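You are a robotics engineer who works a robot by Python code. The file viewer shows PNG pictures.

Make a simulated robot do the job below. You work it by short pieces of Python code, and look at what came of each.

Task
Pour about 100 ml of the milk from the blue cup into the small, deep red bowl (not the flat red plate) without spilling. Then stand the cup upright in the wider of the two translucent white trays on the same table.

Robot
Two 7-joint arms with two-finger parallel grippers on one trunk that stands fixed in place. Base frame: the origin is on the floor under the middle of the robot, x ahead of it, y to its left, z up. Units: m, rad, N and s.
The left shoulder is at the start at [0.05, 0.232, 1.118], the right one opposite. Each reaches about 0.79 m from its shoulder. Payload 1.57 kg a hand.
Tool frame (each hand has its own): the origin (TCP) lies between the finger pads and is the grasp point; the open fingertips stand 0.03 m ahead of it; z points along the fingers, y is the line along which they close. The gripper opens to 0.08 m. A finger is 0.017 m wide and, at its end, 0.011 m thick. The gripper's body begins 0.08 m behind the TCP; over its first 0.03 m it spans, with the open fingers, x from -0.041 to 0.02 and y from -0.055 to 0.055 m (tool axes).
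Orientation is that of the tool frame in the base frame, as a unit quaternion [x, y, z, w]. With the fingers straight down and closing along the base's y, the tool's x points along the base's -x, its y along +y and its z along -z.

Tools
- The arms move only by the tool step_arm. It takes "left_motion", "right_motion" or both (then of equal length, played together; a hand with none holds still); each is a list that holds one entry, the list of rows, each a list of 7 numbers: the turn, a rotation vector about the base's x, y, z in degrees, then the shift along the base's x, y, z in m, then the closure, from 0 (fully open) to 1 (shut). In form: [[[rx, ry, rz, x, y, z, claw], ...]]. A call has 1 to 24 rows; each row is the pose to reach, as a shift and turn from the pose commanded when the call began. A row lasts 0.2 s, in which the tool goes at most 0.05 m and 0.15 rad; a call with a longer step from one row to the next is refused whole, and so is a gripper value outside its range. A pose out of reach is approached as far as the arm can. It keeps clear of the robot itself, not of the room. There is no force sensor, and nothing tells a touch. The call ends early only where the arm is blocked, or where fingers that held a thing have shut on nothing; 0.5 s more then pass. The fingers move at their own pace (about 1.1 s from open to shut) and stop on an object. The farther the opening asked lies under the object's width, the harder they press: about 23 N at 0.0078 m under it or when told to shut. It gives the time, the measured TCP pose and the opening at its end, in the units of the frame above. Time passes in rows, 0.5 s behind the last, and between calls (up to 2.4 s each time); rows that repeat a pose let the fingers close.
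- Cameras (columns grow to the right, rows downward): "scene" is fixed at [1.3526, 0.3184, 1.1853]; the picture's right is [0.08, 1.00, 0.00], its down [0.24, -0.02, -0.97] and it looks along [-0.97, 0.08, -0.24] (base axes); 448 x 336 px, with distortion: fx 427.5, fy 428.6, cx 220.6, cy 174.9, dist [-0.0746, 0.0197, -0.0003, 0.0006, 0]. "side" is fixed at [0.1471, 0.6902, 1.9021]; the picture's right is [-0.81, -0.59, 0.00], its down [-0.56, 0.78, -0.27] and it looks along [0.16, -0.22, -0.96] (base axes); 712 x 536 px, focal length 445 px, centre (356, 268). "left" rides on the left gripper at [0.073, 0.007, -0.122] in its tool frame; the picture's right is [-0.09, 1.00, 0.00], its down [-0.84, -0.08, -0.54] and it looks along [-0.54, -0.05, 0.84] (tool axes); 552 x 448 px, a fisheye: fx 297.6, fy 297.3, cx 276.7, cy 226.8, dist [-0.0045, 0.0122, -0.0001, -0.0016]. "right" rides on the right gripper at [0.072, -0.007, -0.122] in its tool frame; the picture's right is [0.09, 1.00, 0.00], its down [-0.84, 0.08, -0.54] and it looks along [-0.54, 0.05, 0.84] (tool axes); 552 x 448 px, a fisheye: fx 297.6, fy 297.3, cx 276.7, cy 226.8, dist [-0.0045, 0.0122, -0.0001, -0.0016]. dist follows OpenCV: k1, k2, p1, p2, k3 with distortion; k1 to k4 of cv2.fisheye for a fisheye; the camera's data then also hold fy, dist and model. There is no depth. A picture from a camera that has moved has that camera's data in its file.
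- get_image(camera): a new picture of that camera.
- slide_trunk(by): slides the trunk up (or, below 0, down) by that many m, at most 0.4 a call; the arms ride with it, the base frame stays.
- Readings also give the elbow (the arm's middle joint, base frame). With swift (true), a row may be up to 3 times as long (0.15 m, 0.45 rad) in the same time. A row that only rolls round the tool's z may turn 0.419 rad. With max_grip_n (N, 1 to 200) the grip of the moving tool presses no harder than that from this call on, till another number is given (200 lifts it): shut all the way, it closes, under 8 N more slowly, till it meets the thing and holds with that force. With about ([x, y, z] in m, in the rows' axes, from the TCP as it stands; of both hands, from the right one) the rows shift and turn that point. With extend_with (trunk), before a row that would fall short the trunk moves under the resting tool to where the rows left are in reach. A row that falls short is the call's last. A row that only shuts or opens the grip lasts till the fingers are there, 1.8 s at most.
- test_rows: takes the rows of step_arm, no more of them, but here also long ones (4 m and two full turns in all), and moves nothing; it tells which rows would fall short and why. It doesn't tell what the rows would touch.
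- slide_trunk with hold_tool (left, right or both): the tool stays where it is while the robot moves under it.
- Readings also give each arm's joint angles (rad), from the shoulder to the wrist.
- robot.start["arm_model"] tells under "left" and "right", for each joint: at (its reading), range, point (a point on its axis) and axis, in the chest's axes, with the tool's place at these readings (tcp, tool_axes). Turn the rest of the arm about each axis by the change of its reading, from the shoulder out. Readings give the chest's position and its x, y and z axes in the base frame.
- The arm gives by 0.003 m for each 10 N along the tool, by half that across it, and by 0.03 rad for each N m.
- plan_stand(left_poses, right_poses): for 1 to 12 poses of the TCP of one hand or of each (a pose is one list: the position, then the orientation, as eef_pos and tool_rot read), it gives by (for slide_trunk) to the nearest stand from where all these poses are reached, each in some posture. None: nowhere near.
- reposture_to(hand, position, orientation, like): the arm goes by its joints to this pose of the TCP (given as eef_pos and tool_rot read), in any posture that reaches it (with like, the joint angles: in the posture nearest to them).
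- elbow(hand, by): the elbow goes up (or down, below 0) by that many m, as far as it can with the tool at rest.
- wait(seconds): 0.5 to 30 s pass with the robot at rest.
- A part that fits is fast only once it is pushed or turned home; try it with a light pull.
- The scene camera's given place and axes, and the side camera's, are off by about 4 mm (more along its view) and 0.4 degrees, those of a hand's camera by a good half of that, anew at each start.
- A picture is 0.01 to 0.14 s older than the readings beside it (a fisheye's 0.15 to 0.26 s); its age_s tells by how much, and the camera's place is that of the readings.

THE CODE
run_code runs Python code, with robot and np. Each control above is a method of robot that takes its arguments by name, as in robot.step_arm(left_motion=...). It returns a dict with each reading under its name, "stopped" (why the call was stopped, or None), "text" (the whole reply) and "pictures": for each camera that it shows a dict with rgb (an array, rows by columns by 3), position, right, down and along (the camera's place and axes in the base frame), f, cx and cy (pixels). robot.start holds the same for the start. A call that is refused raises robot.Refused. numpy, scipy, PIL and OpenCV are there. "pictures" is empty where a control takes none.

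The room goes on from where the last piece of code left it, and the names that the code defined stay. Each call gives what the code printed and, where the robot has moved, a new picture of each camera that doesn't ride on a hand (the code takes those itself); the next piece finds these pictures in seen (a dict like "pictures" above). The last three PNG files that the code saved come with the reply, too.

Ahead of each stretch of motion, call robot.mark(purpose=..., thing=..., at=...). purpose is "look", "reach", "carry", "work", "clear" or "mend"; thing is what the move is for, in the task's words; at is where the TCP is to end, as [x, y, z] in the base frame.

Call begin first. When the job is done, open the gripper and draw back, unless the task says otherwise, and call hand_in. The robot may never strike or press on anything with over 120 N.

Request:
begin()

```text
The code runs in /workdir/runs/start0.
time: 0.0
left_eef_pos: [0.3249, 0.3874, 1.0884]
left_tool_rot: [-0.001, 1.0, 0.0, 0.0]
left_opening: 0.0802
left_joint angles: [0.024, 2.012, 0.316, 1.927, 2.107, -1.707, 0.461]
left_elbow: [0.0663, 0.497, 1.252]
right_eef_pos: [0.4083, 0.0444, 1.141]
right_tool_rot: [0.0, 1.0, 0.0, 0.001]
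right_opening: 0.0803
right_joint angles: [1.943, -0.047, -1.239, 1.14, -1.339, 1.995, -1.841]
right_elbow: [0.3202, -0.1977, 1.2315]
trunk travel left (down, up): [-0.286, 0.157]
chest position: [-0.0006, 0.0005, 1.1184]
chest axes: [[1.0, 0.0004, 0.0], [-0.0004, 1.0, 0.0], [0.0, 0.0, 1.0]]
at 0 s; pictures: scene, side
```

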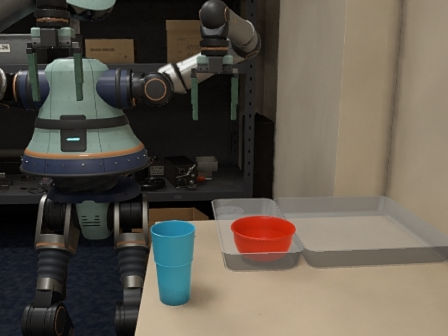

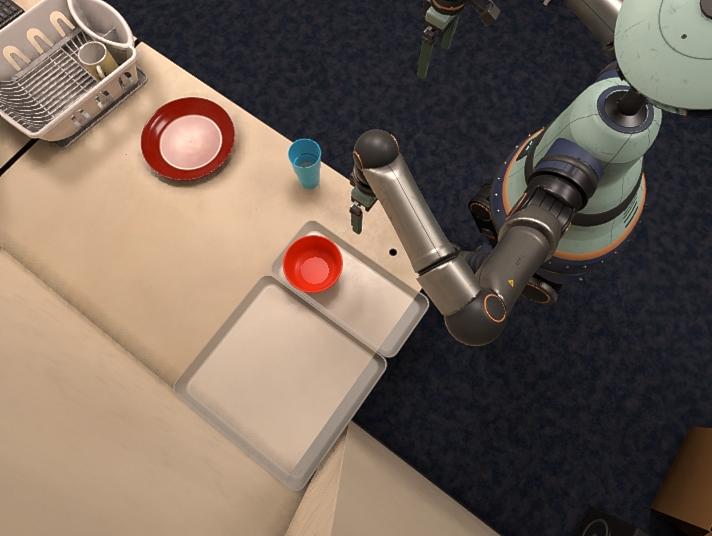

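```python
from PIL import Image
import cv2
print(robot.start.keys())
print(robot.start['arm_model'])
P={}
for c in ['scene','side','left','right']:
    r=robot.get_image(camera=c)
    P[c]=r['pictures'][c]
    print(c,{k:v for k,v in P[c].items() if k!='rgb'})
def up(p,box,s,name):
    im=Image.fromarray(p['rgb']).crop(box); im=im.resize((im.width*s,im.height*s),Image.BICUBIC); im.save(name)
up(P['scene'],(130,170,448,336),4,'a.png')
up(P['side'],(160,110,460,500),3,'b.png')
Image.fromarray(np.hstack([P['left']['rgb'],P['right']['rgb']])).save('c.png')
```

```text
dict_keys(['stopped', 'text', 'time', 'left_eef_pos', 'left_tool_rot', 'left_opening', 'left_joint angles', 'left_elbow', 'right_eef_pos', 'right_tool_rot', 'right_opening', 'right_joint angles', 'right_elbow', 'trunk travel left (down, up)', 'chest position', 'chest axes', 'pictures', 'arm_model'])
{'left': {'at': [0.02409, 2.01219, 0.31573, 1.92702, 2.10644, -1.70658, 0.46024], 'range': [[-1.15192, 2.96706], [-0.40143, 2.56563], [-2.56563, 2.56563], [0.03491, 2.51327], [-2.86234, 2.86234], [-2.00713, 2.00713], [-3.00197, 3.00197]], 'point': [[0.05, 0.1677, 0.0], [0.05, 0.2321, 0.0], [0.0491, 0.312, 0.0377], [0.0659, 0.4957, 0.1318], [0.1532, 0.4716, 0.1543], [0.3253, 0.3864, 0.1806], [0.3253, 0.3865, 0.1256]], 'axis': [[0.0, -1.0, 0.0], [0.9997, 0.0, 0.024], [0.0103, -0.9042, -0.427], [0.3311, 0.406, -0.8518], [-0.8879, 0.4397, -0.1355], [-0.4437, -0.8962, -0.0004], [-0.0004, -0.0003, 1.0]], 'slides': [False, False, False, False, False, False, False], 'tcp': [0.3254, 0.3865, -0.0294], 'tool_axes': [[-1.0, -0.0005, -0.0004], [-0.0005, 1.0, 0.0003], [0.0004, 0.0003, -1.0]]}, 'right': {'at': [1.9422, -0.048, -1.23936, 1.14005, -1.33867, 1.99526, -1.8408], 'range': [[-1.15192, 2.96706], [-0.40143, 2.56563], [-2.56563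, 2.56563], [0.03491, 2.51327], [-2.86234, 2.86234], [-2.00713, 2.00713], [-3.00197, 3.00197]], 'point': [[0.05, -0.1677, 0.0], [0.05, -0.2321, 0.0], [0.1322, -0.2279, 0.032], [0.3209, -0.1991, 0.1125], [0.3613, -0.126, 0.1542], [0.4084, 0.0442, 0.2341], [0.4084, 0.0442, 0.1791]], 'axis': [[0.0, -1.0, 0.0], [0.3629, 0.0, -0.9318], [0.9308, 0.0479, 0.3624], [-0.3286, -0.325, 0.8868], [0.243, 0.8782, 0.4119], [-0.9638, 0.2667, 0.0001], [0.0, 0.0002, -1.0]], 'slides': [False, False, False, False, False, False, False], 'tcp': [0.4084, 0.0442, 0.0241], 'tool_axes': [[-1.0, -0.0001, 0.0], [-0.0001, 1.0, 0.0002], [0.0, 0.0002, -1.0]]}}
scene {'position': array([1.3526, 0.3184, 1.1853]), 'right': array([0.0785, 0.9969, 0.    ]), 'down': array([ 0.2376, -0.0187, -0.9712]), 'along': array([-0.9682,  0.0762, -0.2384]), 'f': 427.5, 'cx': 220.6, 'cy': 174.9, 'fy': 428.6, 'dist': array([-0.0746,  0.0197, -0.0003,  0.0006,  0.    ]), 'model': 'radial', 'age_s': 0.037}
side {'position': array([0.1471, 0.6902, 1.9021]), 'right': array([-0.8095, -0.5871,  0.    ]), 'down': array([-0.5647,  0.7785, -0.2739]), 'along': array([ 0.1608, -0.2217, -0.9618]), 'f': 445.2, 'cx': 356.0, 'cy': 268.0, 'age_s': 0.032}
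left {'position': array([0.2518, 0.392 , 1.2092]), 'right': array([9.120e-02, 9.958e-01, 9.000e-04]), 'down': array([ 0.8364, -0.0771,  0.5427]), 'along': array([ 0.5405, -0.0487, -0.84  ]), 'f': 297.6, 'cx': 276.7, 'cy': 226.8, 'fy': 297.3, 'dist': array([-0.0045,  0.0122, -0.0001, -0.0016]), 'model': 'fisheye', 'age_s': 0.197}
right {'position': array([0.3378, 0.0376, 1.2639]), 'right': array([-0.0933,  0.9956,  0.0021]), 'down': array([0.8365, 0.0773, 0.5425]), 'along': array([ 0.54  ,  0.0524, -0.8401]), 'f': 297.6, 'cx': 276.7, 'cy': 226.8, 'fy': 297.3, 'dist': array([-0.0045,  0.0122, -0.0001, -0.0016]), 'model': 'fisheye', 'age_s': 0.179}
at 0 s; pictures: a.png, b.png, c.png
```

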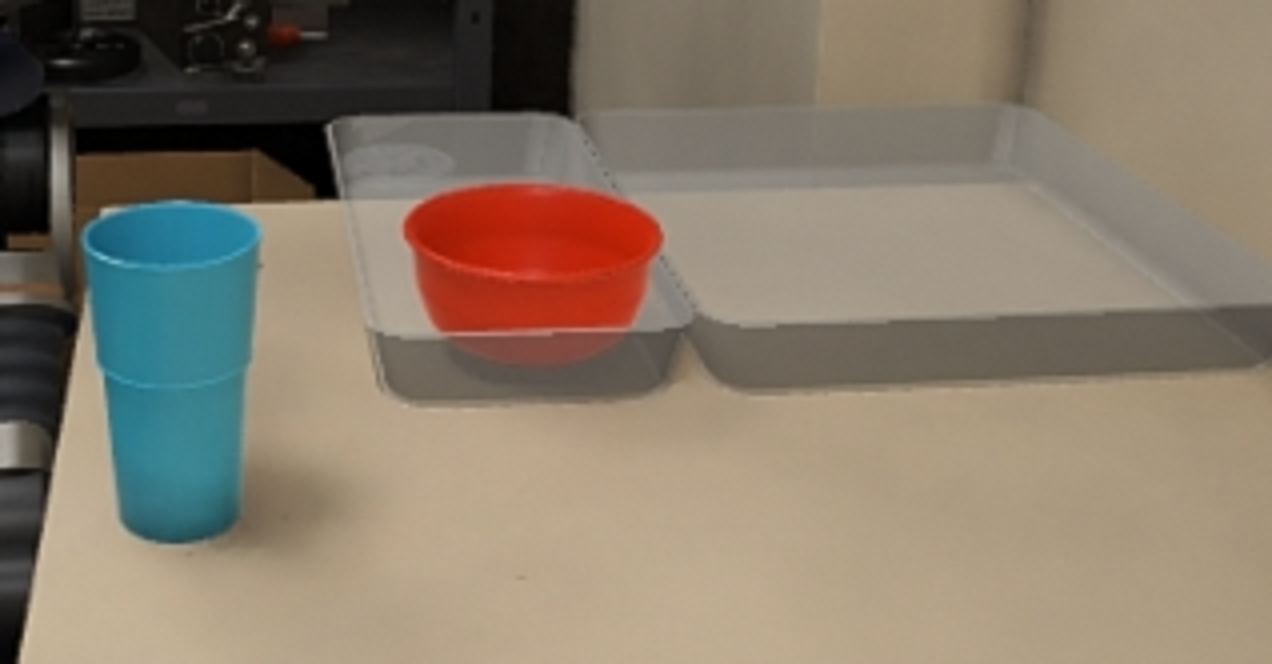

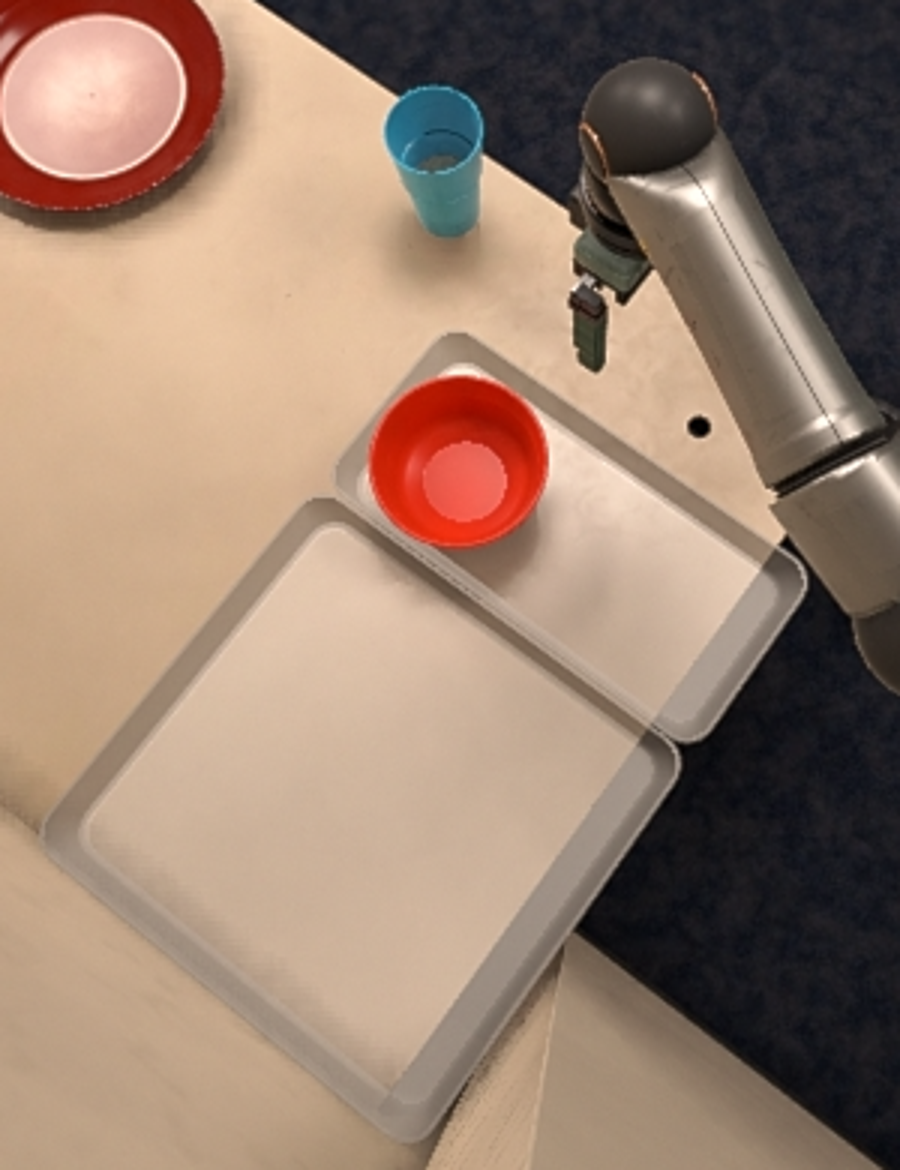

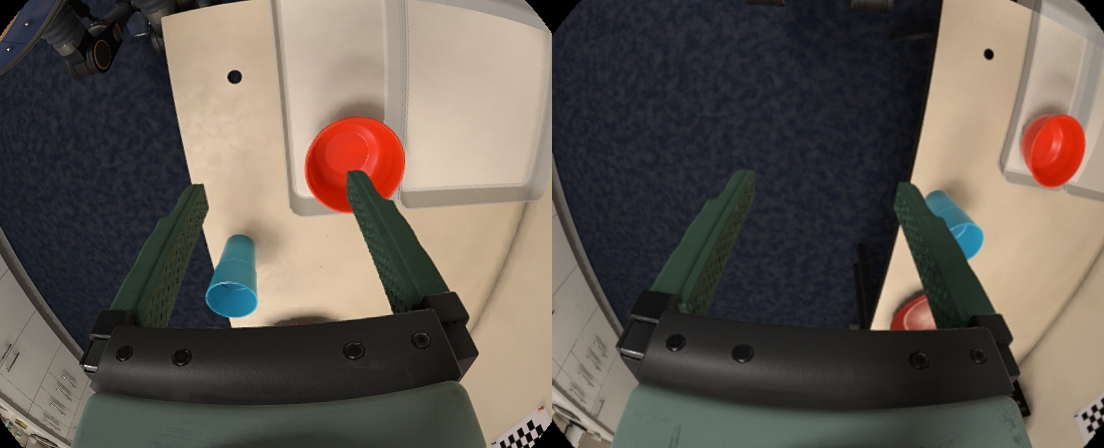

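```python
def proj(p,X):
    X=np.atleast_2d(np.array(X,float))-p['position']
    x=X@p['right'];y=X@p['down'];z=X@p['along']
    fx=p['f'];fy=p.get('fy',fx);m=p.get('model')
    if m=='fisheye':
        r=np.hypot(x,y);th=np.arctan2(r,z);k=p['dist']
        td=th*(1+k[0]*th**2+k[1]*th**4+k[2]*th**6+k[3]*th**8)
        a=x/r*td;b=y/r*td
    else:
        a=x/z;b=y/z
        if m=='radial':
            k1,k2,p1,p2,k3=p['dist'];r2=a*a+b*b;s=1+k1*r2+k2*r2**2+k3*r2**3
            a,b=a*s+2*p1*a*b+p2*(r2+2*a*a),b*s+p1*(r2+2*b*b)+2*p2*a*b
    return np.stack([fx*a+p['cx'],fy*b+p['cy']],-1)
def ray(p,u,v):
    fx=p['f'];fy=p.get('fy',fx);m=p.get('model')
    K=np.array([[fx,0,p['cx']],[0,fy,p['cy']],[0,0,1.]])
    pt=np.array([[[u,v]]],float)
    if m=='fisheye': a,b=cv2.fisheye.undistortPoints(pt,K,np.array(p['dist']))[0,0]
    elif m=='radial': a,b=cv2.undistortPoints(pt,K,np.array(p['dist']))[0,0]
    else: a,b=(u-p['cx'])/fx,(v-p['cy'])/fy
    d=a*p['right']+b*p['down']+p['along'];return p['position'],d/np.linalg.norm(d)
def tri(*obs):
    A=np.zeros((3,3));b=np.zeros(3);R=[]
    for p,u,v in obs:
        o,d=ray(p,u,v);M=np.eye(3)-np.outer(d,d);A+=M;b+=M@o;R.append((o,M))
    X=np.linalg.solve(A,b);return X,[round(float(np.linalg.norm(M@(X-o))),4) for o,M in R]
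def onz(p,u,v,z):
    o,d=ray(p,u,v);return o+d*(z-o[2])/d[2]
def zoom(p,box,s,pts=None,grid=10):
    from PIL import ImageDraw
    im=Image.fromarray(p['rgb']).crop(box); im=im.resize((im.width*s,im.height*s),Image.BICUBIC)
    d=ImageDraw.Draw(im)
    if grid:
      for u in range((box[0]//grid+1)*grid,box[2],grid):
        x=(u-box[0]+.5)*s;d.line([x,0,x,6],fill='yellow');d.text((x-8,7),str(u),fill='yellow')
      for v in range((box[1]//grid+1)*grid,box[3],grid):
        y=(v-box[1]+.5)*s;d.line([0,y,6,y],fill='yellow');d.text((8,y-5),str(v),fill='yellow')
    if pts is not None:
        for u,v in pts:
            x=(u-box[0]+.5)*s;y=(v-box[1]+.5)*s;d.ellipse([x-1,y-1,x+1,y+1],fill='lime')
    return im
zoom(P['scene'],(135,210,215,315),9).save('a.png')
zoom(P['side'],(275,130,335,200),13).save('b.png')
zoom(P['left'],(190,225,275,325),9).save('c.png')
print('hole',tri((P['side'],393,252),(P['left'],234.5,76.5),(P['right'],988.5-552,54)))
print('cup rim',tri((P['side'],304.5,153),(P['scene'],172.8,228.2),(P['left'],231.5,299.5)))
print('bowl rim',tri((P['side'],312.7,263.5),(P['scene'],263,227.3),(P['left'],355,164.5),(P['right'],1053-552,150)))
```

```text
hole (array([0.2797465 , 0.32509905, 0.73929554]), [0.0064, 0.0035, 0.0031])
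cup rim (array([0.59289399, 0.28917944, 0.8937102 ]), [0.0066, 0.0033, 0.0075])
bowl rim (array([0.41578128, 0.49014855, 0.81543218]), [0.0102, 0.0101, 0.0061, 0.0124])
at 0 s; pictures: a.png, b.png, c.png
```

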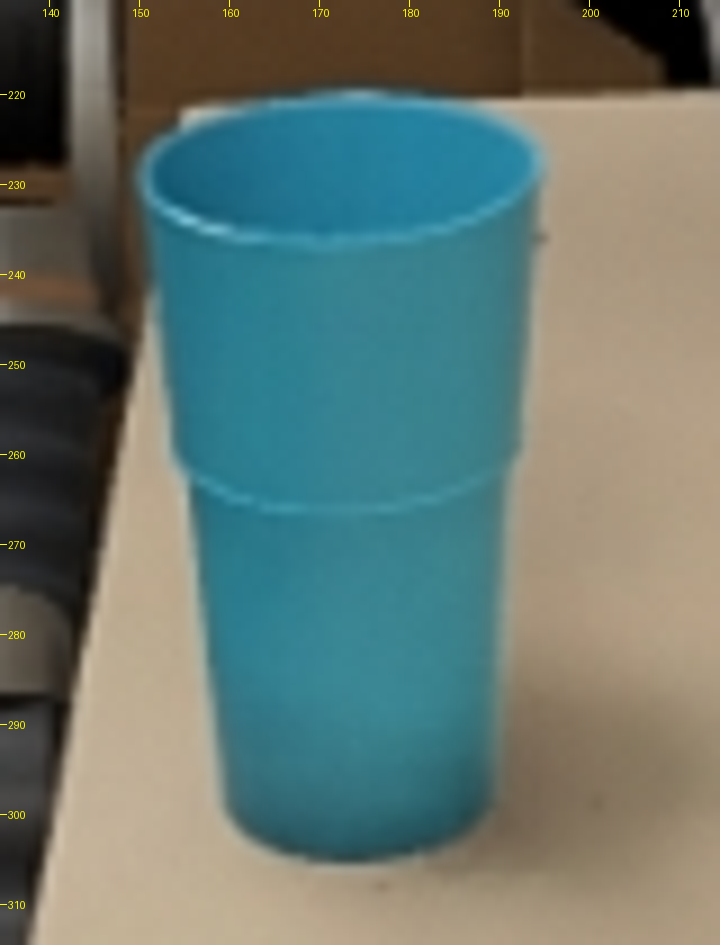

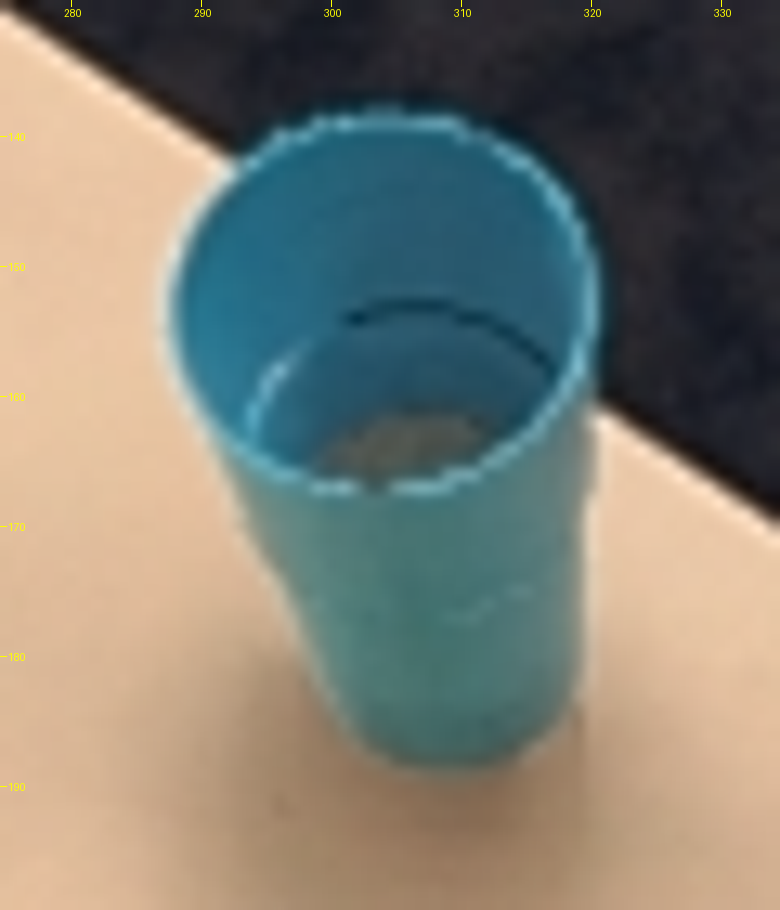

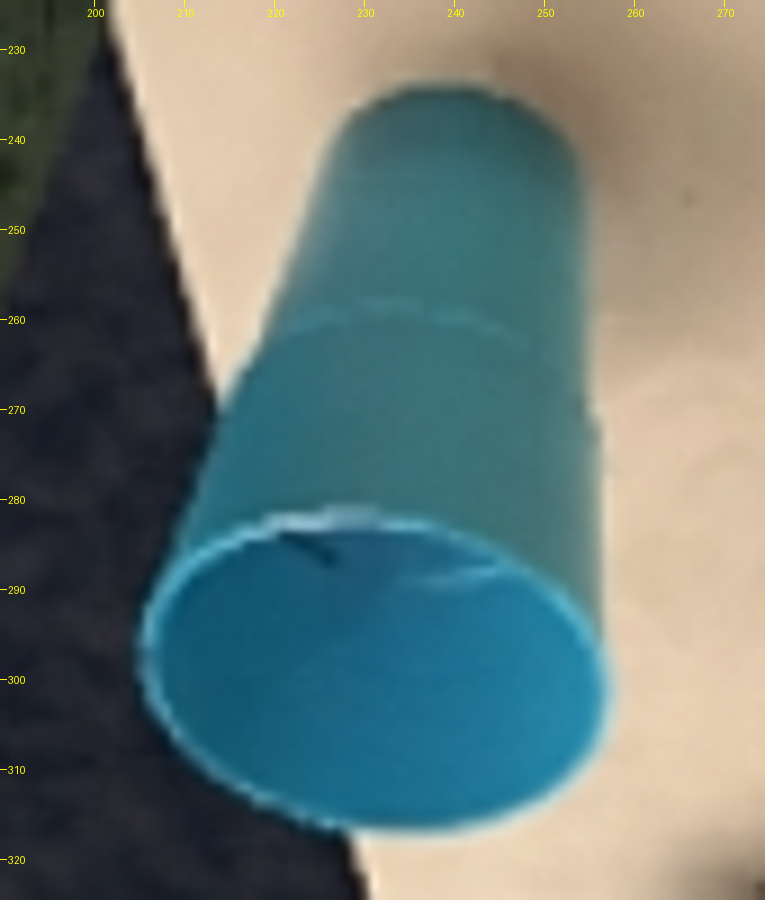

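```python
a=zoom(P['scene'],(220,205,305,275),9);b=zoom(P['side'],(275,228,350,298),9)
def cat(*ims):
    W=sum(i.width for i in ims);H=max(i.height for i in ims);o=Image.new('RGB',(W,H));x=0
    for i in ims:o.paste(i,(x,0));x+=i.width
    return o
cat(a,b).save('a.png')
cat(zoom(P['left'],(295,108,415,222),6),zoom(P['right'],(460,105,545,195),7)).save('b.png')
cat(zoom(P['right'],(360,180,440,270),7),zoom(P['right'],(420,40,455,70),7),zoom(P['left'],(220,60,250,90),7),zoom(P['side'],(380,240,410,270),7)).save('c.png')
```

```text
at 0 s; pictures: a.png, b.png, c.png
```

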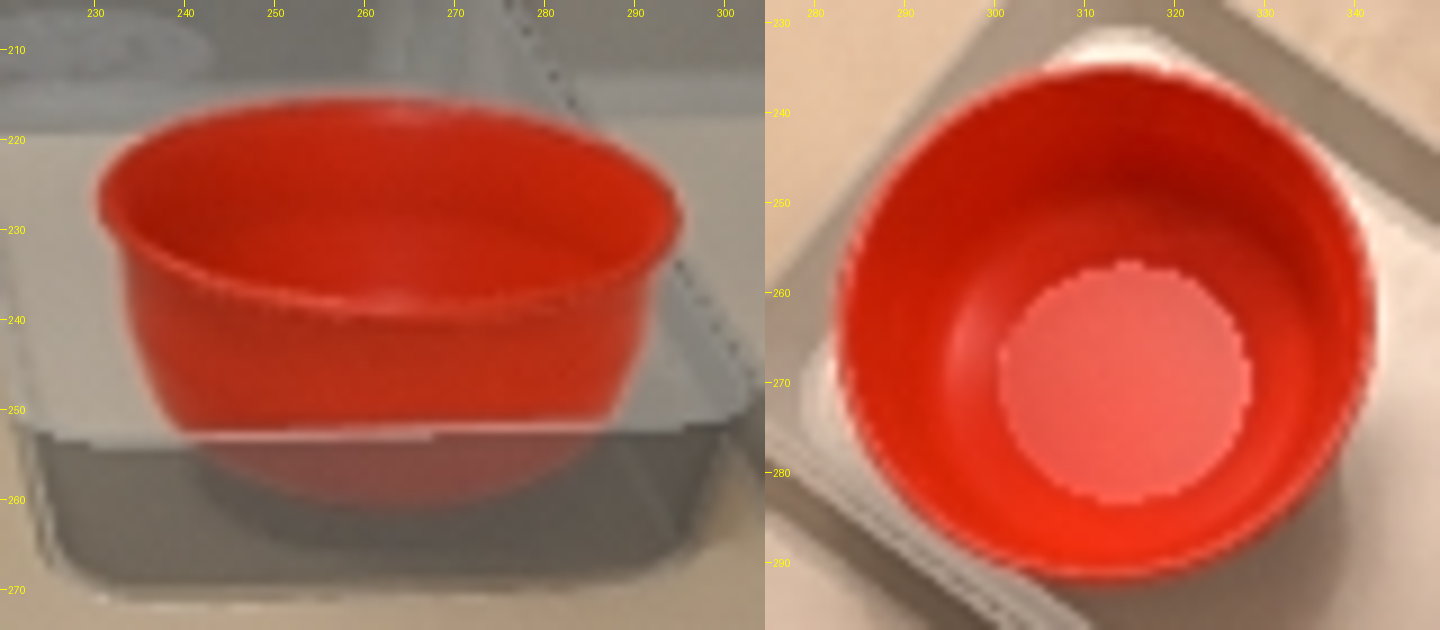

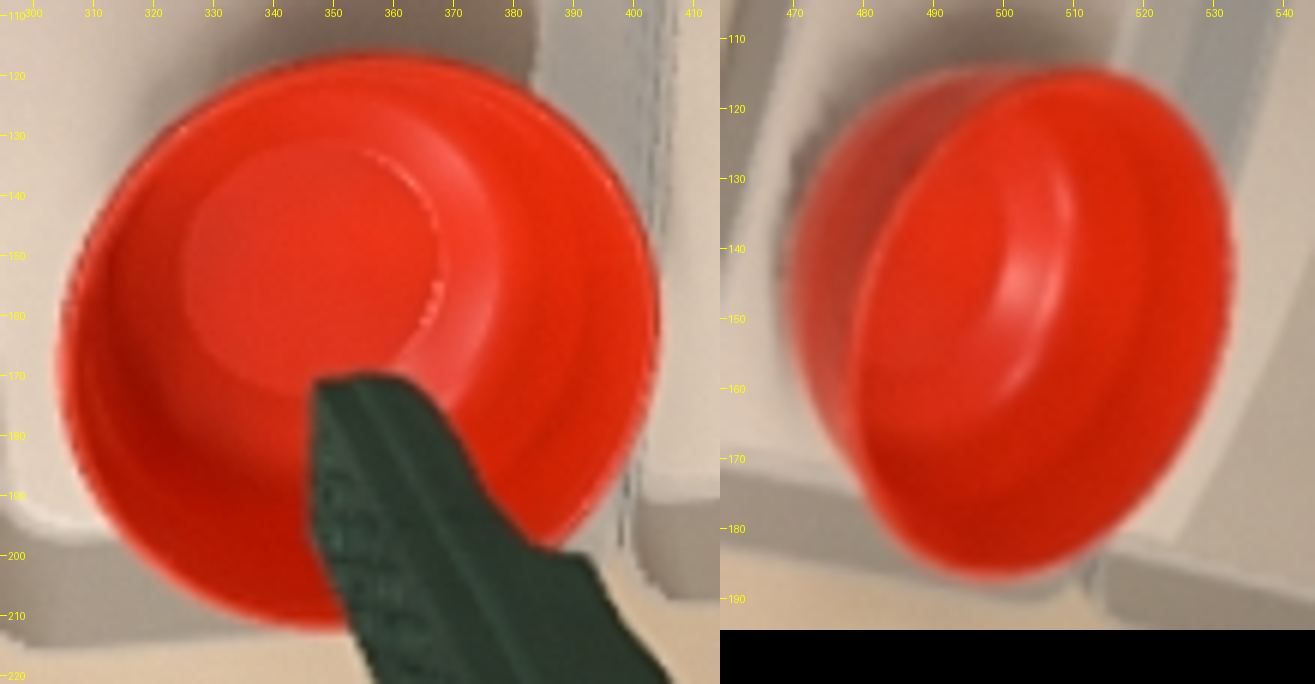

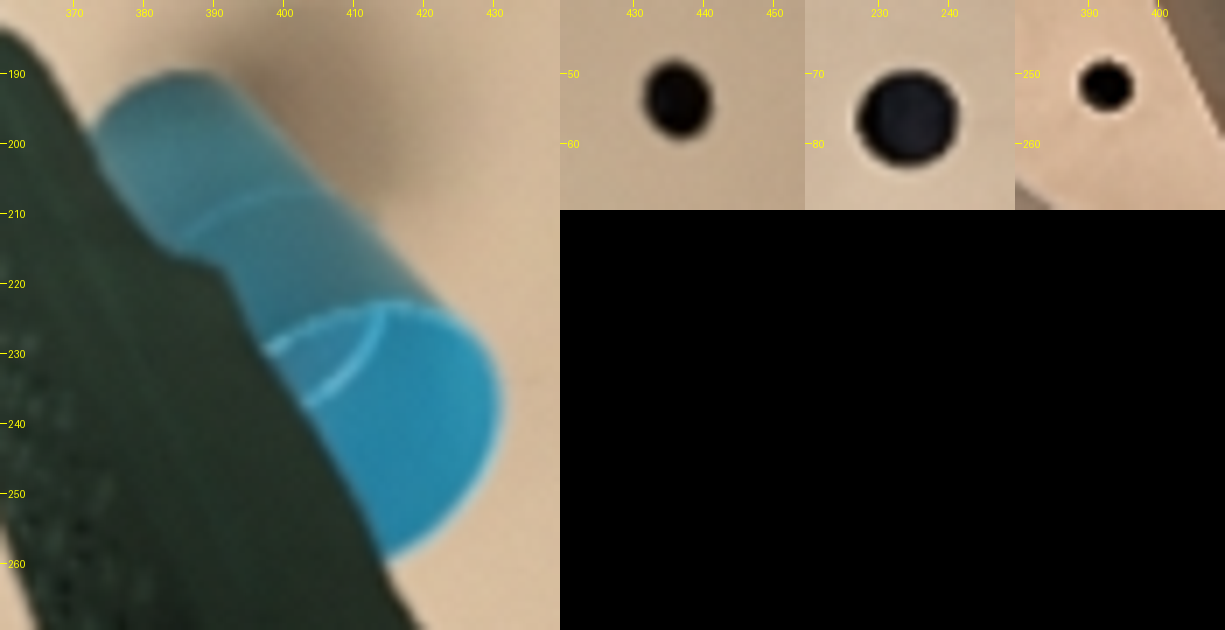

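```python
from scipy.optimize import least_squares
from scipy.spatial.transform import Rotation as Rot, Slerp
def Z(b,s,pts,xo=0): return np.array([[(x-xo)/s-.5+b[0],y/s-.5+b[1]] for x,y in pts])
obs=[]
obs+=[('scene','crim',Z((135,210),9,[(138,178),(547,160),(355,90),(330,249),(200,230),(480,220),(200,116),(480,107)])),
('scene','cstep',Z((135,210),9,[(180,463),(250,502),(340,511),(430,499),(515,460)])),
('scene','cbot',Z((135,210),9,[(226,810),(260,845),(350,864),(440,848),(492,805)])),
('side','crim',Z((275,130),13,[(163,310),(385,110),(602,290),(380,494),(235,158),(540,165),(555,420),(225,440)])),
('side','cbot',Z((275,130),13,[(350,730),(440,772),(520,752),(570,705)])),
('left','crim',Z((190,225),9,[(137,650),(340,508),(613,695),(420,838),(200,550),(520,565),(220,785),(560,790)])),
('left','cbot',Z((190,225),9,[(335,130),(380,96),(440,85),(520,104),(575,155)])),
('left','cstep',Z((190,225),9,[(275,335),(380,303),(480,322),(530,345)])),
('right','crim',Z((360,180),7,[(270,342),(390,298),(470,325),(503,405),(470,500),(390,563)])),
('right','cbot',Z((360,180),7,[(97,120),(140,82),(190,70),(225,85)])),
('right','cstep',Z((360,180),7,[(190,232),(240,200),(300,190)])),
('scene','brim',Z((220,205),9,[(96,195),(390,93),(684,215),(400,320),(200,118),(580,125),(200,284),(600,287)])),
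('side','brim',Z((275,228),9,[(836,330),(1110,61),(1379,320),(1105,589),(920,135),(1300,135),(1300,510),(915,515)],765)),
('left','brim',Z((295,108),6,[(55,370),(380,50),(661,310),(320,632),(160,140),(570,118),(605,485),(130,550)])),
('right','brim',Z((460,105),7,[(1090,67),(1190,120),(1237,260),(1190,450),(1100,545),(990,584),(890,520),(851,390),(900,200)],720)),
('side','bflat',Z((275,228),9,[(998,380),(1130,261),(1253,385),(1120,505),(1035,298),(1215,295),(1215,468),(1035,468)],765)),
('left','bflat',Z((295,108),6,[(181,275),(325,140),(443,265),(225,175),(410,178),(215,358),(415,340)])),
]
pobs=[('right',Z((420,40),7,[(678,100)],560)),('left',Z((220,60),7,[(908,119)],805)),('side',Z((380,240),7,[(1106,86)],1015))]
cams=['scene','side','left','right']
def adj(p,d):
    q=dict(p);R=Rot.from_rotvec(d[3:]).as_matrix();q['position']=p['position']+d[:3]
    for k in('right','down','along'):q[k]=R@p[k]
    return q
TH=np.linspace(0,2*np.pi,361)
def circ(c,r,R=np.eye(3)): return np.array(c)+(np.stack([r*np.cos(TH),r*np.sin(TH),0*TH],-1))@R.T
def cdist(uv,pts):
    a=uv[:-1];b=uv[1:];e=b-a;out=[]
    for q in pts:
        t=np.clip(((q-a)*e).sum(1)/(e*e).sum(1),0,1);d=q-(a+t[:,None]*e);n=np.hypot(*d.T);i=n.argmin()
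        out.append(n[i]*np.sign(e[i,0]*d[i,1]-e[i,1]*d[i,0]))
    return np.array(out)
names=['zt','cx','cy','cz','cr','csz','csr','cbr','bx','by','bz','br','bfz','bfr','hx','hy']
x0=np.r_[[.745,.593,.289,.893,.041,.83,.036,.03,.416,.49,.815,.075,.75,.036,.28,.325],np.zeros(24)]
def circles(g): return dict(crim=((g['cx'],g['cy'],g['cz']),g['cr']),cstep=((g['cx'],g['cy'],g['csz']),g['csr']),cbot=((g['cx'],g['cy'],g['zt']+.001),g['cbr']),brim=((g['bx'],g['by'],g['bz']),g['br']),bflat=((g['bx'],g['by'],g['bfz']),g['bfr']))
def res(x):
    g=dict(zip(names,x));D=x[len(names):].reshape(4,6);C={c:adj(P[c],D[i]) for i,c in enumerate(cams)};cs=circles(g);r=[]
    for c,n,pts in obs:r+=list(cdist(proj(C[c],circ(*cs[n])),pts)/.4)
    for c,pt in pobs:r+=list((proj(C[c],[g['hx'],g['hy'],g['zt']])-pt)[0]/.4)
    for i,c in enumerate(cams):
        s=1 if i<2 else .6
        r+=list(D[i,:3]/(.003*s))+list(D[i,3:]/(.005*s))
    return np.array(r)
S=least_squares(res,x0,x_scale=.001);G=dict(zip(names,S.x));cov=np.linalg.inv(S.jac.T@S.jac)
for i,n in enumerate(names):print(n,round(S.x[i],4),round(cov[i,i]**.5,4))
D=S.x[len(names):].reshape(4,6);print(D.round(4),S.cost,len(S.fun))
C={c:adj(P[c],D[i]) for i,c in enumerate(cams)}
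milk=Z((275,130),13,[(320,465),(360,428),(420,411),(470,420),(495,440)]);st=Z((275,130),13,[(345,320),(410,305),(480,318),(550,365),(280,370),(252,420)])
for r in(.028,.03,.032,.034):
    s=least_squares(lambda z:cdist(proj(C['side'],circ((G['cx'],G['cy'],z[0]),r)),milk),[.8]);s2=least_squares(lambda z:cdist(proj(C['side'],circ((G['cx'],G['cy'],z[0]),r)),st),[.83]);print(r,s.x,s.fun.round(1),s2.x,s2.fun.round(1))
for n,(u,v) in dict(w1=(160+318/3,110+490/3),w2=(160+690/3,110+752/3),w3=(160+415/3,110+1155/3),w4=(160+32/3,110+840/3),n1=(160+455/3,110+325/3),n2=(160+815/3,110+572/3),n3=(160+695/3,110+752/3),n4=(160+328/3,110+478/3)).items():print(n,onz(C['side'],u,v,G['zt']+.04).round(3))
```

```text
zt 0.7373 0.0022
cx 0.5941 0.0015
cy 0.2876 0.0014
cz 0.8861 0.0018
cr 0.0428 0.0002
csz 0.8257 0.0021
csr 0.0385 0.0008
cbr 0.0293 0.0005
bx 0.4151 0.0014
by 0.4939 0.0016
bz 0.8137 0.0021
br 0.0769 0.0003
bfz 0.7475 0.0025
bfr 0.0376 0.0003
hx 0.2766 0.0016
hy 0.3248 0.0015
[[ 0.001  -0.0014 -0.0014  0.0023 -0.0117 -0.0013]
 [-0.0015  0.0001 -0.0017 -0.0013  0.0087  0.0026]
 [-0.0002  0.0001  0.0012  0.0006 -0.0008  0.0002]
 [ 0.0004  0.0004 -0.     -0.001   0.0006 -0.0002]] 29.309205036691967 138
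0.028 [0.79140823] [ 0.1  0.3  0.3 -0.1 -0.8] [0.83839861] [-0.4 -0.4 -0.1  1.4  0.2  1.3]
0.03 [0.78736176] [ 0.   0.4  0.4 -0.1 -0.9] [0.83423466] [-0.3 -0.3 -0.1  0.9  0.1  0.8]
0.032 [0.78338858] [-0.1  0.4  0.4 -0.  -0.9] [0.82996891] [-0.2 -0.1 -0.1  0.5 -0.   0.4]
0.034 [0.77945743] [-0.1  0.5  0.5 -0.  -1. ] [0.82569112] [-0.   0.  -0.1  0.2 -0.1  0. ]
w1 [0.505 0.581 0.777]
w2 [0.116 0.574 0.777]
w3 [0.112 0.945 0.777]
w4 [0.506 0.945 0.777]
n1 [0.503 0.389 0.777]
n2 [0.116 0.386 0.777]
n3 [0.112 0.571 0.777]
n4 [0.505 0.568 0.777]
at 0 s; pictures: none, as the robot has not moved
```

```python
AM=robot.start['arm_model']['left'];RNG=np.array(AM['range']);CH=np.array(robot.start['chest position'])
def fk(q,ch=None):
    ch=CH if ch is None else ch
    R=np.eye(3);t=np.zeros(3);pts=[]
    for i in range(7):
        a=np.array(AM['axis'][i]);p=np.array(AM['point'][i]);pts.append(R@p+t+ch)
        Ri=Rot.from_rotvec(a/np.linalg.norm(a)*(q[i]-AM['at'][i])).as_matrix();t=t+R@(p-Ri@p);R=R@Ri
    return R@np.array(AM['tcp'])+t+ch,R@np.array(AM['tool_axes']).T,np.array(pts)
def ik(p,R,q0,w=.02):
    def f(q):
        a,b,_=fk(q);return np.r_[(a-p)*10,Rot.from_matrix(b@R.T).as_rotvec()*2,w*(q-q0)]
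    s=least_squares(f,np.clip(q0,RNG[:,0]+.02,RNG[:,1]-.02),bounds=(RNG[:,0]+.01,RNG[:,1]-.01));return s.x,np.linalg.norm(s.fun[:6])
PHI=np.radians(25)
def ori(psi,tilt=0,phi=None):
    phi=PHI if phi is None else phi
    psi=np.radians(psi);h=np.array([np.cos(psi),np.sin(psi),0]);u=np.array([0,0,1.])
    z=np.cos(phi)*h-np.sin(phi)*u;x=np.sin(phi)*h+np.cos(phi)*u
    return Rot.from_rotvec(-h*np.radians(tilt)).as_matrix()@np.stack([x,np.cross(z,x),z],1)
q0=np.array(robot.start['left_joint angles'])
poses=[([.51,.28,.81],ori(5)),([.594,.288,.80],ori(5)),([.47,.40,.89],ori(30)),([.47,.40,.86],ori(30,60)),([.47,.40,.865],ori(30,85)),([.47,.42,.91],ori(30,0)),([.36,.74,.91],ori(60)),([.36,.74,.803],ori(60))]
print(robot.plan_stand(left_poses=[list(map(float,p))+list(map(float,Rot.from_matrix(R).as_quat())) for p,R in poses])['text'])
rs=np.random.RandomState(0);sols=[]
for k in range(30):
    q,e=ik(*poses[0],q0 if k==0 else rs.uniform(RNG[:,0],RNG[:,1]))
    if e<.01:sols.append(q)
sols.sort(key=lambda q:np.abs(q-q0).sum())
for q in sols:print(q.round(2),fk(q)[2][3].round(2),np.abs(q-q0).sum().round(2))
```

```text
by: 0.0
[ 0.4   0.97 -0.96  1.98  2.85  0.95  1.46] [0.13 0.47 0.96] 7.15
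[ 0.03 -0.39  0.41  1.99  0.18 -0.82  2.53] [0.08 0.13 0.84] 7.44
[ 0.03 -0.39  0.41  1.99  0.18 -0.82  2.54] [0.08 0.13 0.84] 7.45
[ 0.03 -0.39  0.41  1.99  0.18 -0.82  2.54] [0.08 0.13 0.84] 7.45
[ 0.03 -0.39  0.41  1.99  0.18 -0.82  2.54] [0.08 0.13 0.84] 7.45
[ 0.15  0.82 -0.62  1.99 -0.25 -0.89 -1.96] [0.1  0.44 0.91] 7.91
[ 0.16  0.83 -0.63  1.99 -0.26 -0.89 -1.94] [0.1  0.44 0.92] 7.91
[ 0.18  0.85 -0.67  1.99 -0.26 -0.9  -1.91] [0.1  0.45 0.92] 7.91
[ 0.12  0.8  -0.58  1.99 -0.25 -0.88 -2.  ] [0.09 0.44 0.91] 7.91
[ 0.21  0.88 -0.71  1.99 -0.27 -0.91 -1.87] [0.11 0.45 0.93] 7.92
[ 0.08  0.74 -0.51  1.99 -0.24 -0.87 -2.08] [0.08 0.42 0.9 ] 7.93
[ 0.42  0.98 -0.99  1.99 -0.28 -0.95 -1.67] [0.13 0.47 0.96] 8.06
[-0.03  0.54 -0.29  1.99 -0.18 -0.82 -2.38] [0.06 0.38 0.86] 8.2
[ 0.83  1.06 -1.5   1.99  2.85  1.02  1.75] [0.17 0.48 1.01] 8.4
[ 0.82  1.06 -1.48  1.99 -0.29 -1.02 -1.4 ] [0.17 0.48 1.01] 8.56
[-0.08  0.27 -0.08  1.99 -0.08 -0.78 -2.76] [0.05 0.31 0.83] 8.64
[ 0.88  1.06 -1.56  1.99 -0.28 -1.03 -1.37] [0.17 0.48 1.02] 8.64
[ 0.97  1.06 -1.67  1.99  2.85  1.04  1.83] [0.18 0.48 1.02] 8.79
[ 1.01  1.05 -1.72  1.99 -0.28 -1.04 -1.29] [0.19 0.48 1.03] 8.85
[ 1.09  1.05 -1.82  1.99 -0.28 -1.06 -1.25] [0.19 0.48 1.04] 8.97
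at 0 s; pictures: scene, side
```

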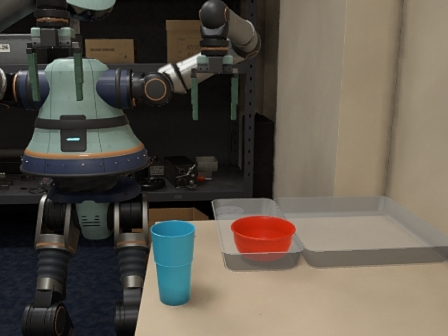

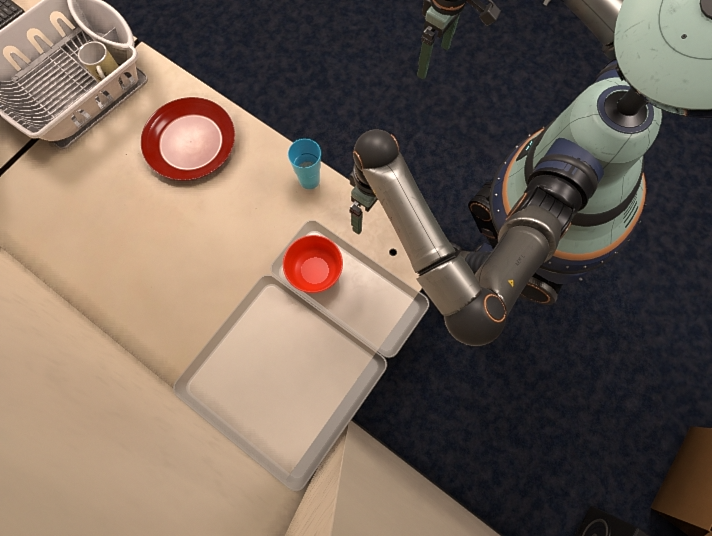

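```python
q=np.array([ 0.15,0.82,-0.62,1.99,-0.25,-0.89,-1.96]);qA=q.copy()
for p,R in poses:
    q,e=ik(np.array(p),R,q);print(q.round(2),round(e,3),fk(q)[2][3].round(2),fk(q)[2][5].round(2))
for s in np.linspace(0,1,9):
    p,R,pts=fk(q0+(qA-q0)*s);print(p.round(3),R[:,2].round(2),R[:,0].round(2))
cmd_p=np.array(robot.start['left_eef_pos']);cmd_R=Rot.from_quat(robot.start['left_tool_rot']).as_matrix()
def mkrows(path,claw):
    rows=[];prev=np.zeros(3)
    for i,(p,R) in enumerate(path):
        rv=Rot.from_matrix(R@cmd_R.T).as_rotvec();n=np.linalg.norm(rv)
        if n>1e-6:
            alt=rv*(1-2*np.pi/n)
            if np.linalg.norm(alt-prev)<np.linalg.norm(rv-prev):rv=alt
        prev=rv
        rows.append([float(v) for v in np.r_[np.degrees(rv),np.array(p)-cmd_p,claw if np.isscalar(claw) else claw[i]]])
    return [rows]
rv=Rot.from_matrix(ori(5)@cmd_R.T).as_rotvec();print(rv,np.linalg.norm(rv))
n=np.linalg.norm(rv)
if rv[2]>0: rv=rv*(1-2*np.pi/n)
path=[(cmd_p+(np.array(poses[0][0])-cmd_p)*s,Rot.from_rotvec(rv*s).as_matrix()@cmd_R) for s in np.linspace(0,1,9)[1:]]
q=q0.copy()
for p,R in path:
    q,e=ik(p,R,q);print(q.round(2),round(e,3),fk(q)[2][3].round(2),fk(q)[2][5].round(2),R[:,2].round(2))
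r=robot.test_rows(left_motion=mkrows(path+poses[1:],0));print(r['text'])
```

```text
[ 0.15  0.82 -0.62  1.99 -0.26 -0.89 -1.96] 0.0 [0.1  0.44 0.91] [0.32 0.26 0.9 ]
[ 0.4   0.69 -0.68  1.64 -0.15 -0.75 -2.06] 0.0 [0.16 0.41 0.91] [0.4  0.27 0.89]
[ 0.05  0.98 -0.33  2.19 -0.13 -1.32 -1.86] 0.0 [0.08 0.47 0.95] [0.31 0.3  0.98]
[-0.34  0.53  0.2   2.05  0.03 -0.44 -1.51] 0.0 [-0.02  0.38  0.87] [0.27 0.37 0.9 ]
[-0.35  0.43  0.24  1.96  0.19 -0.14 -1.36] 0.0 [-0.02  0.36  0.86] [0.26 0.38 0.87]
[-0.04  0.88 -0.1   2.21 -0.07 -1.28 -2.06] 0.001 [0.06 0.46 0.93] [0.31 0.32 1.  ]
[-0.34  0.89  0.65  1.65  0.12 -0.96 -2.25] 0.0 [0.01 0.47 0.95] [0.26 0.58 1.  ]
[-0.23  0.72  0.51  1.43 -0.12 -0.71 -2.16] 0.0 [0.02 0.43 0.9 ] [0.26 0.58 0.89]
[0.325 0.387 1.089] [-0. -0. -1.] [-1. -0.  0.]
[0.357 0.435 1.038] [ 0.12  0.08 -0.99] [-0.97  0.24 -0.09]
[0.383 0.471 0.986] [ 0.22  0.16 -0.96] [-0.85  0.51 -0.11]
[0.408 0.491 0.935] [ 0.32  0.24 -0.92] [-0.65  0.76 -0.02]
[0.431 0.491 0.889] [ 0.42  0.3  -0.86] [-0.37  0.92  0.14]
[0.455 0.47  0.85 ] [ 0.54  0.32 -0.78] [-0.04  0.94  0.35]
[0.479 0.426 0.822] [ 0.67  0.29 -0.68] [0.26 0.77 0.58]
[0.498 0.361 0.808] [ 0.8   0.2  -0.57] [0.44 0.45 0.78]
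[0.509 0.277 0.811] [ 0.9   0.07 -0.42] [0.42 0.04 0.91]
[ 1.648764    0.07363857 -2.58826707] 3.06968594000496
[-0.18  2.14  0.39  2.03  1.96 -1.56  0.28] 0.0 [0.1  0.48 1.28] [0.34 0.33 1.26] [ 0.02  0.2  -0.98]
[-0.36  2.27  0.44  2.13  1.77 -1.43  0.17] 0.0 [0.14 0.45 1.3 ] [0.35 0.28 1.21] [ 0.11  0.38 -0.92]
[-0.52  2.41  0.45  2.21  1.52 -1.32  0.13] 0.0 [0.18 0.42 1.3 ] [0.34 0.24 1.16] [ 0.25  0.5  -0.83]
[-0.69  2.54  0.43  2.26  1.21 -1.27  0.13] 0.0 [0.22 0.39 1.3 ] [0.33 0.22 1.1 ] [ 0.41  0.56 -0.72]
[-0.91  2.56  0.46  2.27  0.84 -1.37  0.03] 0.0 [0.26 0.39 1.26] [0.32 0.21 1.04] [ 0.58  0.53 -0.61]
[-1.11  2.56  0.44  2.23  0.48 -1.41 -0.15] 0.0 [0.28 0.39 1.21] [0.31 0.22 0.99] [ 0.74  0.43 -0.52]
[-1.14  2.56  0.31  2.17  0.15 -1.25 -0.32] 0.157 [0.28 0.39 1.2 ] [0.31 0.25 0.96] [ 0.85  0.27 -0.45]
[-1.14  2.56  0.2   2.06 -0.15 -1.01 -0.47] 0.353 [0.28 0.39 1.2 ] [0.33 0.28 0.94] [ 0.9   0.08 -0.42]
left hand would fall short: row 7, 8, 9, 10, 12, 13 (row 7: joint 1, 2 at its end (1 is at the shoulder); short by 0.024 m and 0.192 rad; another posture of the arm reaches the last pose; with extend_with the robot looks for a place from which the rows are in reach)
at 0 s; pictures: scene, side
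```

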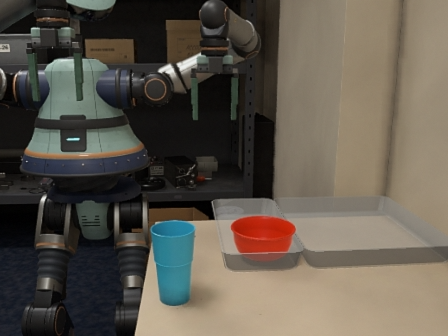

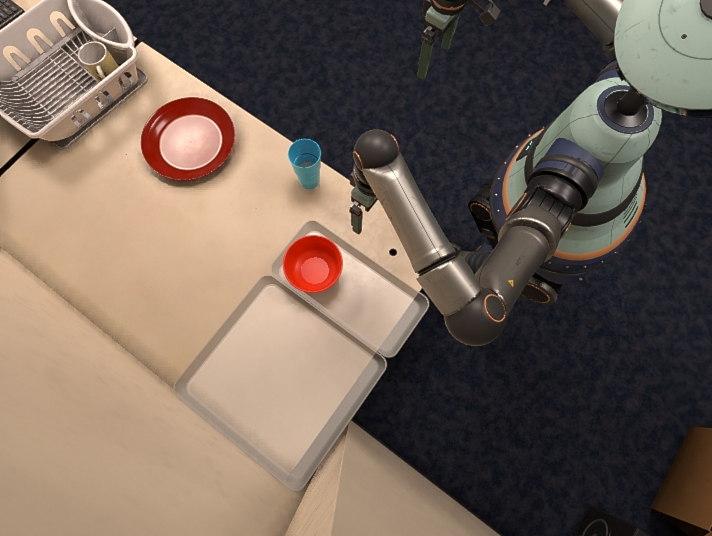

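```python
p1=np.array([.51,.28,.96]);R1=ori(5,0,np.radians(45))
for qq in ([0.5,0.9,-0.5,1.9,-0.25,-1.4,-1.96],[0.7,0.7,-0.6,1.9,-0.25,-1.4,-2.2]):
    q1,e=ik(p1,R1,np.array(qq));print(q1.round(2),e,fk(q1)[2][3].round(3))
    for s in np.linspace(0,1,9):
        p,R,pts=fk(q0+(q1-q0)*s);print('  ',p.round(3),R[:,2].round(2),pts[3].round(2),pts[5].round(2))
    q=q1.copy()
    for p,R in poses:
        q,e=ik(np.array(p),R,q);print(q.round(2),round(e,3),fk(q)[2][3].round(2))
```

```text
[ 0.65  0.83 -0.47  2.13  0.59 -1.59 -2.37] 0.0003047659875601548 [0.189 0.443 0.966]
   [0.325 0.387 1.089] [-0. -0. -1.] [0.07 0.5  1.25] [0.32 0.39 1.3 ]
   [0.336 0.417 1.058] [ 0.07  0.02 -1.  ] [0.06 0.51 1.21] [0.32 0.41 1.27]
   [0.35  0.435 1.025] [ 0.14  0.05 -0.99] [0.06 0.52 1.17] [0.32 0.43 1.23]
   [0.369 0.439 0.993] [ 0.21  0.07 -0.98] [0.07 0.53 1.12] [0.33 0.43 1.2 ]
   [0.393 0.431 0.966] [ 0.29  0.08 -0.95] [0.08 0.52 1.08] [0.33 0.41 1.17]
   [0.422 0.41  0.946] [ 0.38  0.1  -0.92] [0.1  0.51 1.04] [0.34 0.39 1.14]
   [0.453 0.376 0.938] [ 0.48  0.1  -0.87] [0.13 0.5  1.01] [0.35 0.36 1.12]
   [0.483 0.333 0.942] [ 0.59  0.09 -0.8 ] [0.16 0.47 0.98] [0.36 0.31 1.11]
   [0.51 0.28 0.96] [ 0.7   0.06 -0.71] [0.19 0.44 0.97] [0.36 0.27 1.11]
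[ 0.08  0.75 -0.51  1.99 -0.24 -0.87 -2.07] 0.001 [0.09 0.43 0.9 ]
[ 0.35  0.63 -0.59  1.64 -0.14 -0.74 -2.16] 0.0 [0.15 0.4  0.9 ]
[-0.02  0.81 -0.18  2.19 -0.17 -1.29 -2.04] 0.0 [0.06 0.44 0.91]
[-0.33  0.46  0.23  2.05  0.15 -0.45 -1.68] 0.0 [-0.02  0.37  0.86]
[-0.34  0.4   0.26  1.96  0.33 -0.15 -1.52] 0.0 [-0.02  0.35  0.86]
[-0.04  0.81 -0.06  2.21 -0.08 -1.28 -2.13] 0.001 [0.06 0.45 0.91]
[-0.31  0.86  0.66  1.65  0.12 -0.97 -2.29] 0.0 [0.01 0.46 0.94]
[-0.21  0.69  0.53  1.43 -0.12 -0.71 -2.2 ] 0.0 [0.02 0.43 0.9 ]
[ 0.62  0.78 -0.41  2.13  0.56 -1.62 -2.42] 0.00028643370792034333 [0.189 0.434 0.954]
   [0.325 0.387 1.089] [-0. -0. -1.] [0.07 0.5  1.25] [0.32 0.39 1.3 ]
   [0.336 0.417 1.057] [ 0.07  0.02 -1.  ] [0.06 0.51 1.21] [0.32 0.41 1.27]
   [0.351 0.434 1.024] [ 0.14  0.04 -0.99] [0.06 0.52 1.16] [0.32 0.43 1.23]
   [0.37  0.439 0.992] [ 0.21  0.06 -0.98] [0.07 0.53 1.12] [0.33 0.43 1.2 ]
   [0.394 0.43  0.964] [ 0.29  0.08 -0.95] [0.08 0.52 1.08] [0.33 0.41 1.16]
   [0.423 0.409 0.945] [ 0.38  0.09 -0.92] [0.11 0.51 1.04] [0.34 0.39 1.14]
   [0.453 0.375 0.937] [ 0.48  0.09 -0.87] [0.13 0.49 1.  ] [0.35 0.36 1.12]
   [0.484 0.332 0.941] [ 0.59  0.08 -0.8 ] [0.16 0.47 0.97] [0.36 0.31 1.11]
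   [0.51 0.28 0.96] [ 0.7   0.06 -0.71] [0.19 0.43 0.95] [0.36 0.27 1.11]
[ 0.05  0.69 -0.45  1.99 -0.22 -0.85 -2.15] 0.001 [0.08 0.41 0.89]
[ 0.32  0.59 -0.52  1.64 -0.13 -0.73 -2.24] 0.0 [0.14 0.39 0.89]
[-0.04  0.72 -0.12  2.19 -0.19 -1.27 -2.14] 0.0 [0.06 0.42 0.89]
[-0.31  0.42  0.26  2.05  0.21 -0.45 -1.79] 0.0 [-0.01  0.36  0.86]
[-0.34  0.39  0.27  1.96  0.42 -0.16 -1.62] 0.0 [-0.02  0.35  0.86]
[-0.05  0.78 -0.04  2.21 -0.09 -1.27 -2.17] 0.001 [0.06 0.44 0.91]
[-0.29  0.84  0.66  1.65  0.11 -0.97 -2.31] 0.0 [0.01 0.46 0.94]
[-0.2   0.68  0.54  1.43 -0.12 -0.71 -2.23] 0.0 [0.02 0.43 0.9 ]
at 0 s; pictures: none, as the robot has not moved
```

```python
fl=lambda v:[float(x) for x in v]
def show(r):
    print(r['text'])
robot.mark(purpose='reach',thing='blue cup',at=[.594,.288,.80])
r=robot.reposture_to(hand='left',position=fl(p1),orientation=fl(Rot.from_matrix(R1).as_quat()),like=[0.68,0.88,-0.52,2.13,0.6,-1.57,-2.32]);show(r)
cmd_p=p1.copy();cmd_R=R1.copy()
def snap(cs=('scene','side','left','right')): return {c:robot.get_image(camera=c)['pictures'][c] for c in cs}
P1=snap();r1=r
zoom(P1['left'],(0,0,552,448),2,grid=50).save('a.png')
print({k:v for k,v in P1['left'].items() if k!='rgb'})
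```

```text
time: 3.7
left_eef_pos: [0.5108, 0.2789, 0.9593]
left_tool_rot: [0.923, 0.041, 0.383, -0.017]
left_opening: 0.0802
left_joint angles: [0.707, 0.897, -0.555, 2.138, 0.628, -1.545, -2.304]
left_elbow: [0.1885, 0.4555, 0.9843]
right_eef_pos: [0.4084, 0.0443, 1.141]
right_tool_rot: [0.0, 1.0, 0.0, 0.001]
right_opening: 0.0803
right_joint angles: [1.943, -0.049, -1.239, 1.14, -1.339, 1.995, -1.841]
right_elbow: [0.3202, -0.1977, 1.2315]
trunk travel left (down, up): [-0.286, 0.157]
chest position: [-0.0005, 0.0005, 1.1187]
chest axes: [[1.0, 0.0, -0.0001], [0.0, 1.0, 0.0], [0.0001, 0.0, 1.0]]
{'position': array([0.4751, 0.2698, 1.0965]), 'right': array([ 0.0217, -0.9978, -0.0639]), 'down': array([-0.9776, -0.0078, -0.2104]), 'along': array([ 0.2094,  0.0671, -0.9756]), 'f': 297.6, 'cx': 276.7, 'cy': 226.8, 'fy': 297.3, 'dist': array([-0.0045,  0.0122, -0.0001, -0.0016]), 'model': 'fisheye', 'age_s': 0.173}
at 4 s; pictures: scene, side, a.png
```

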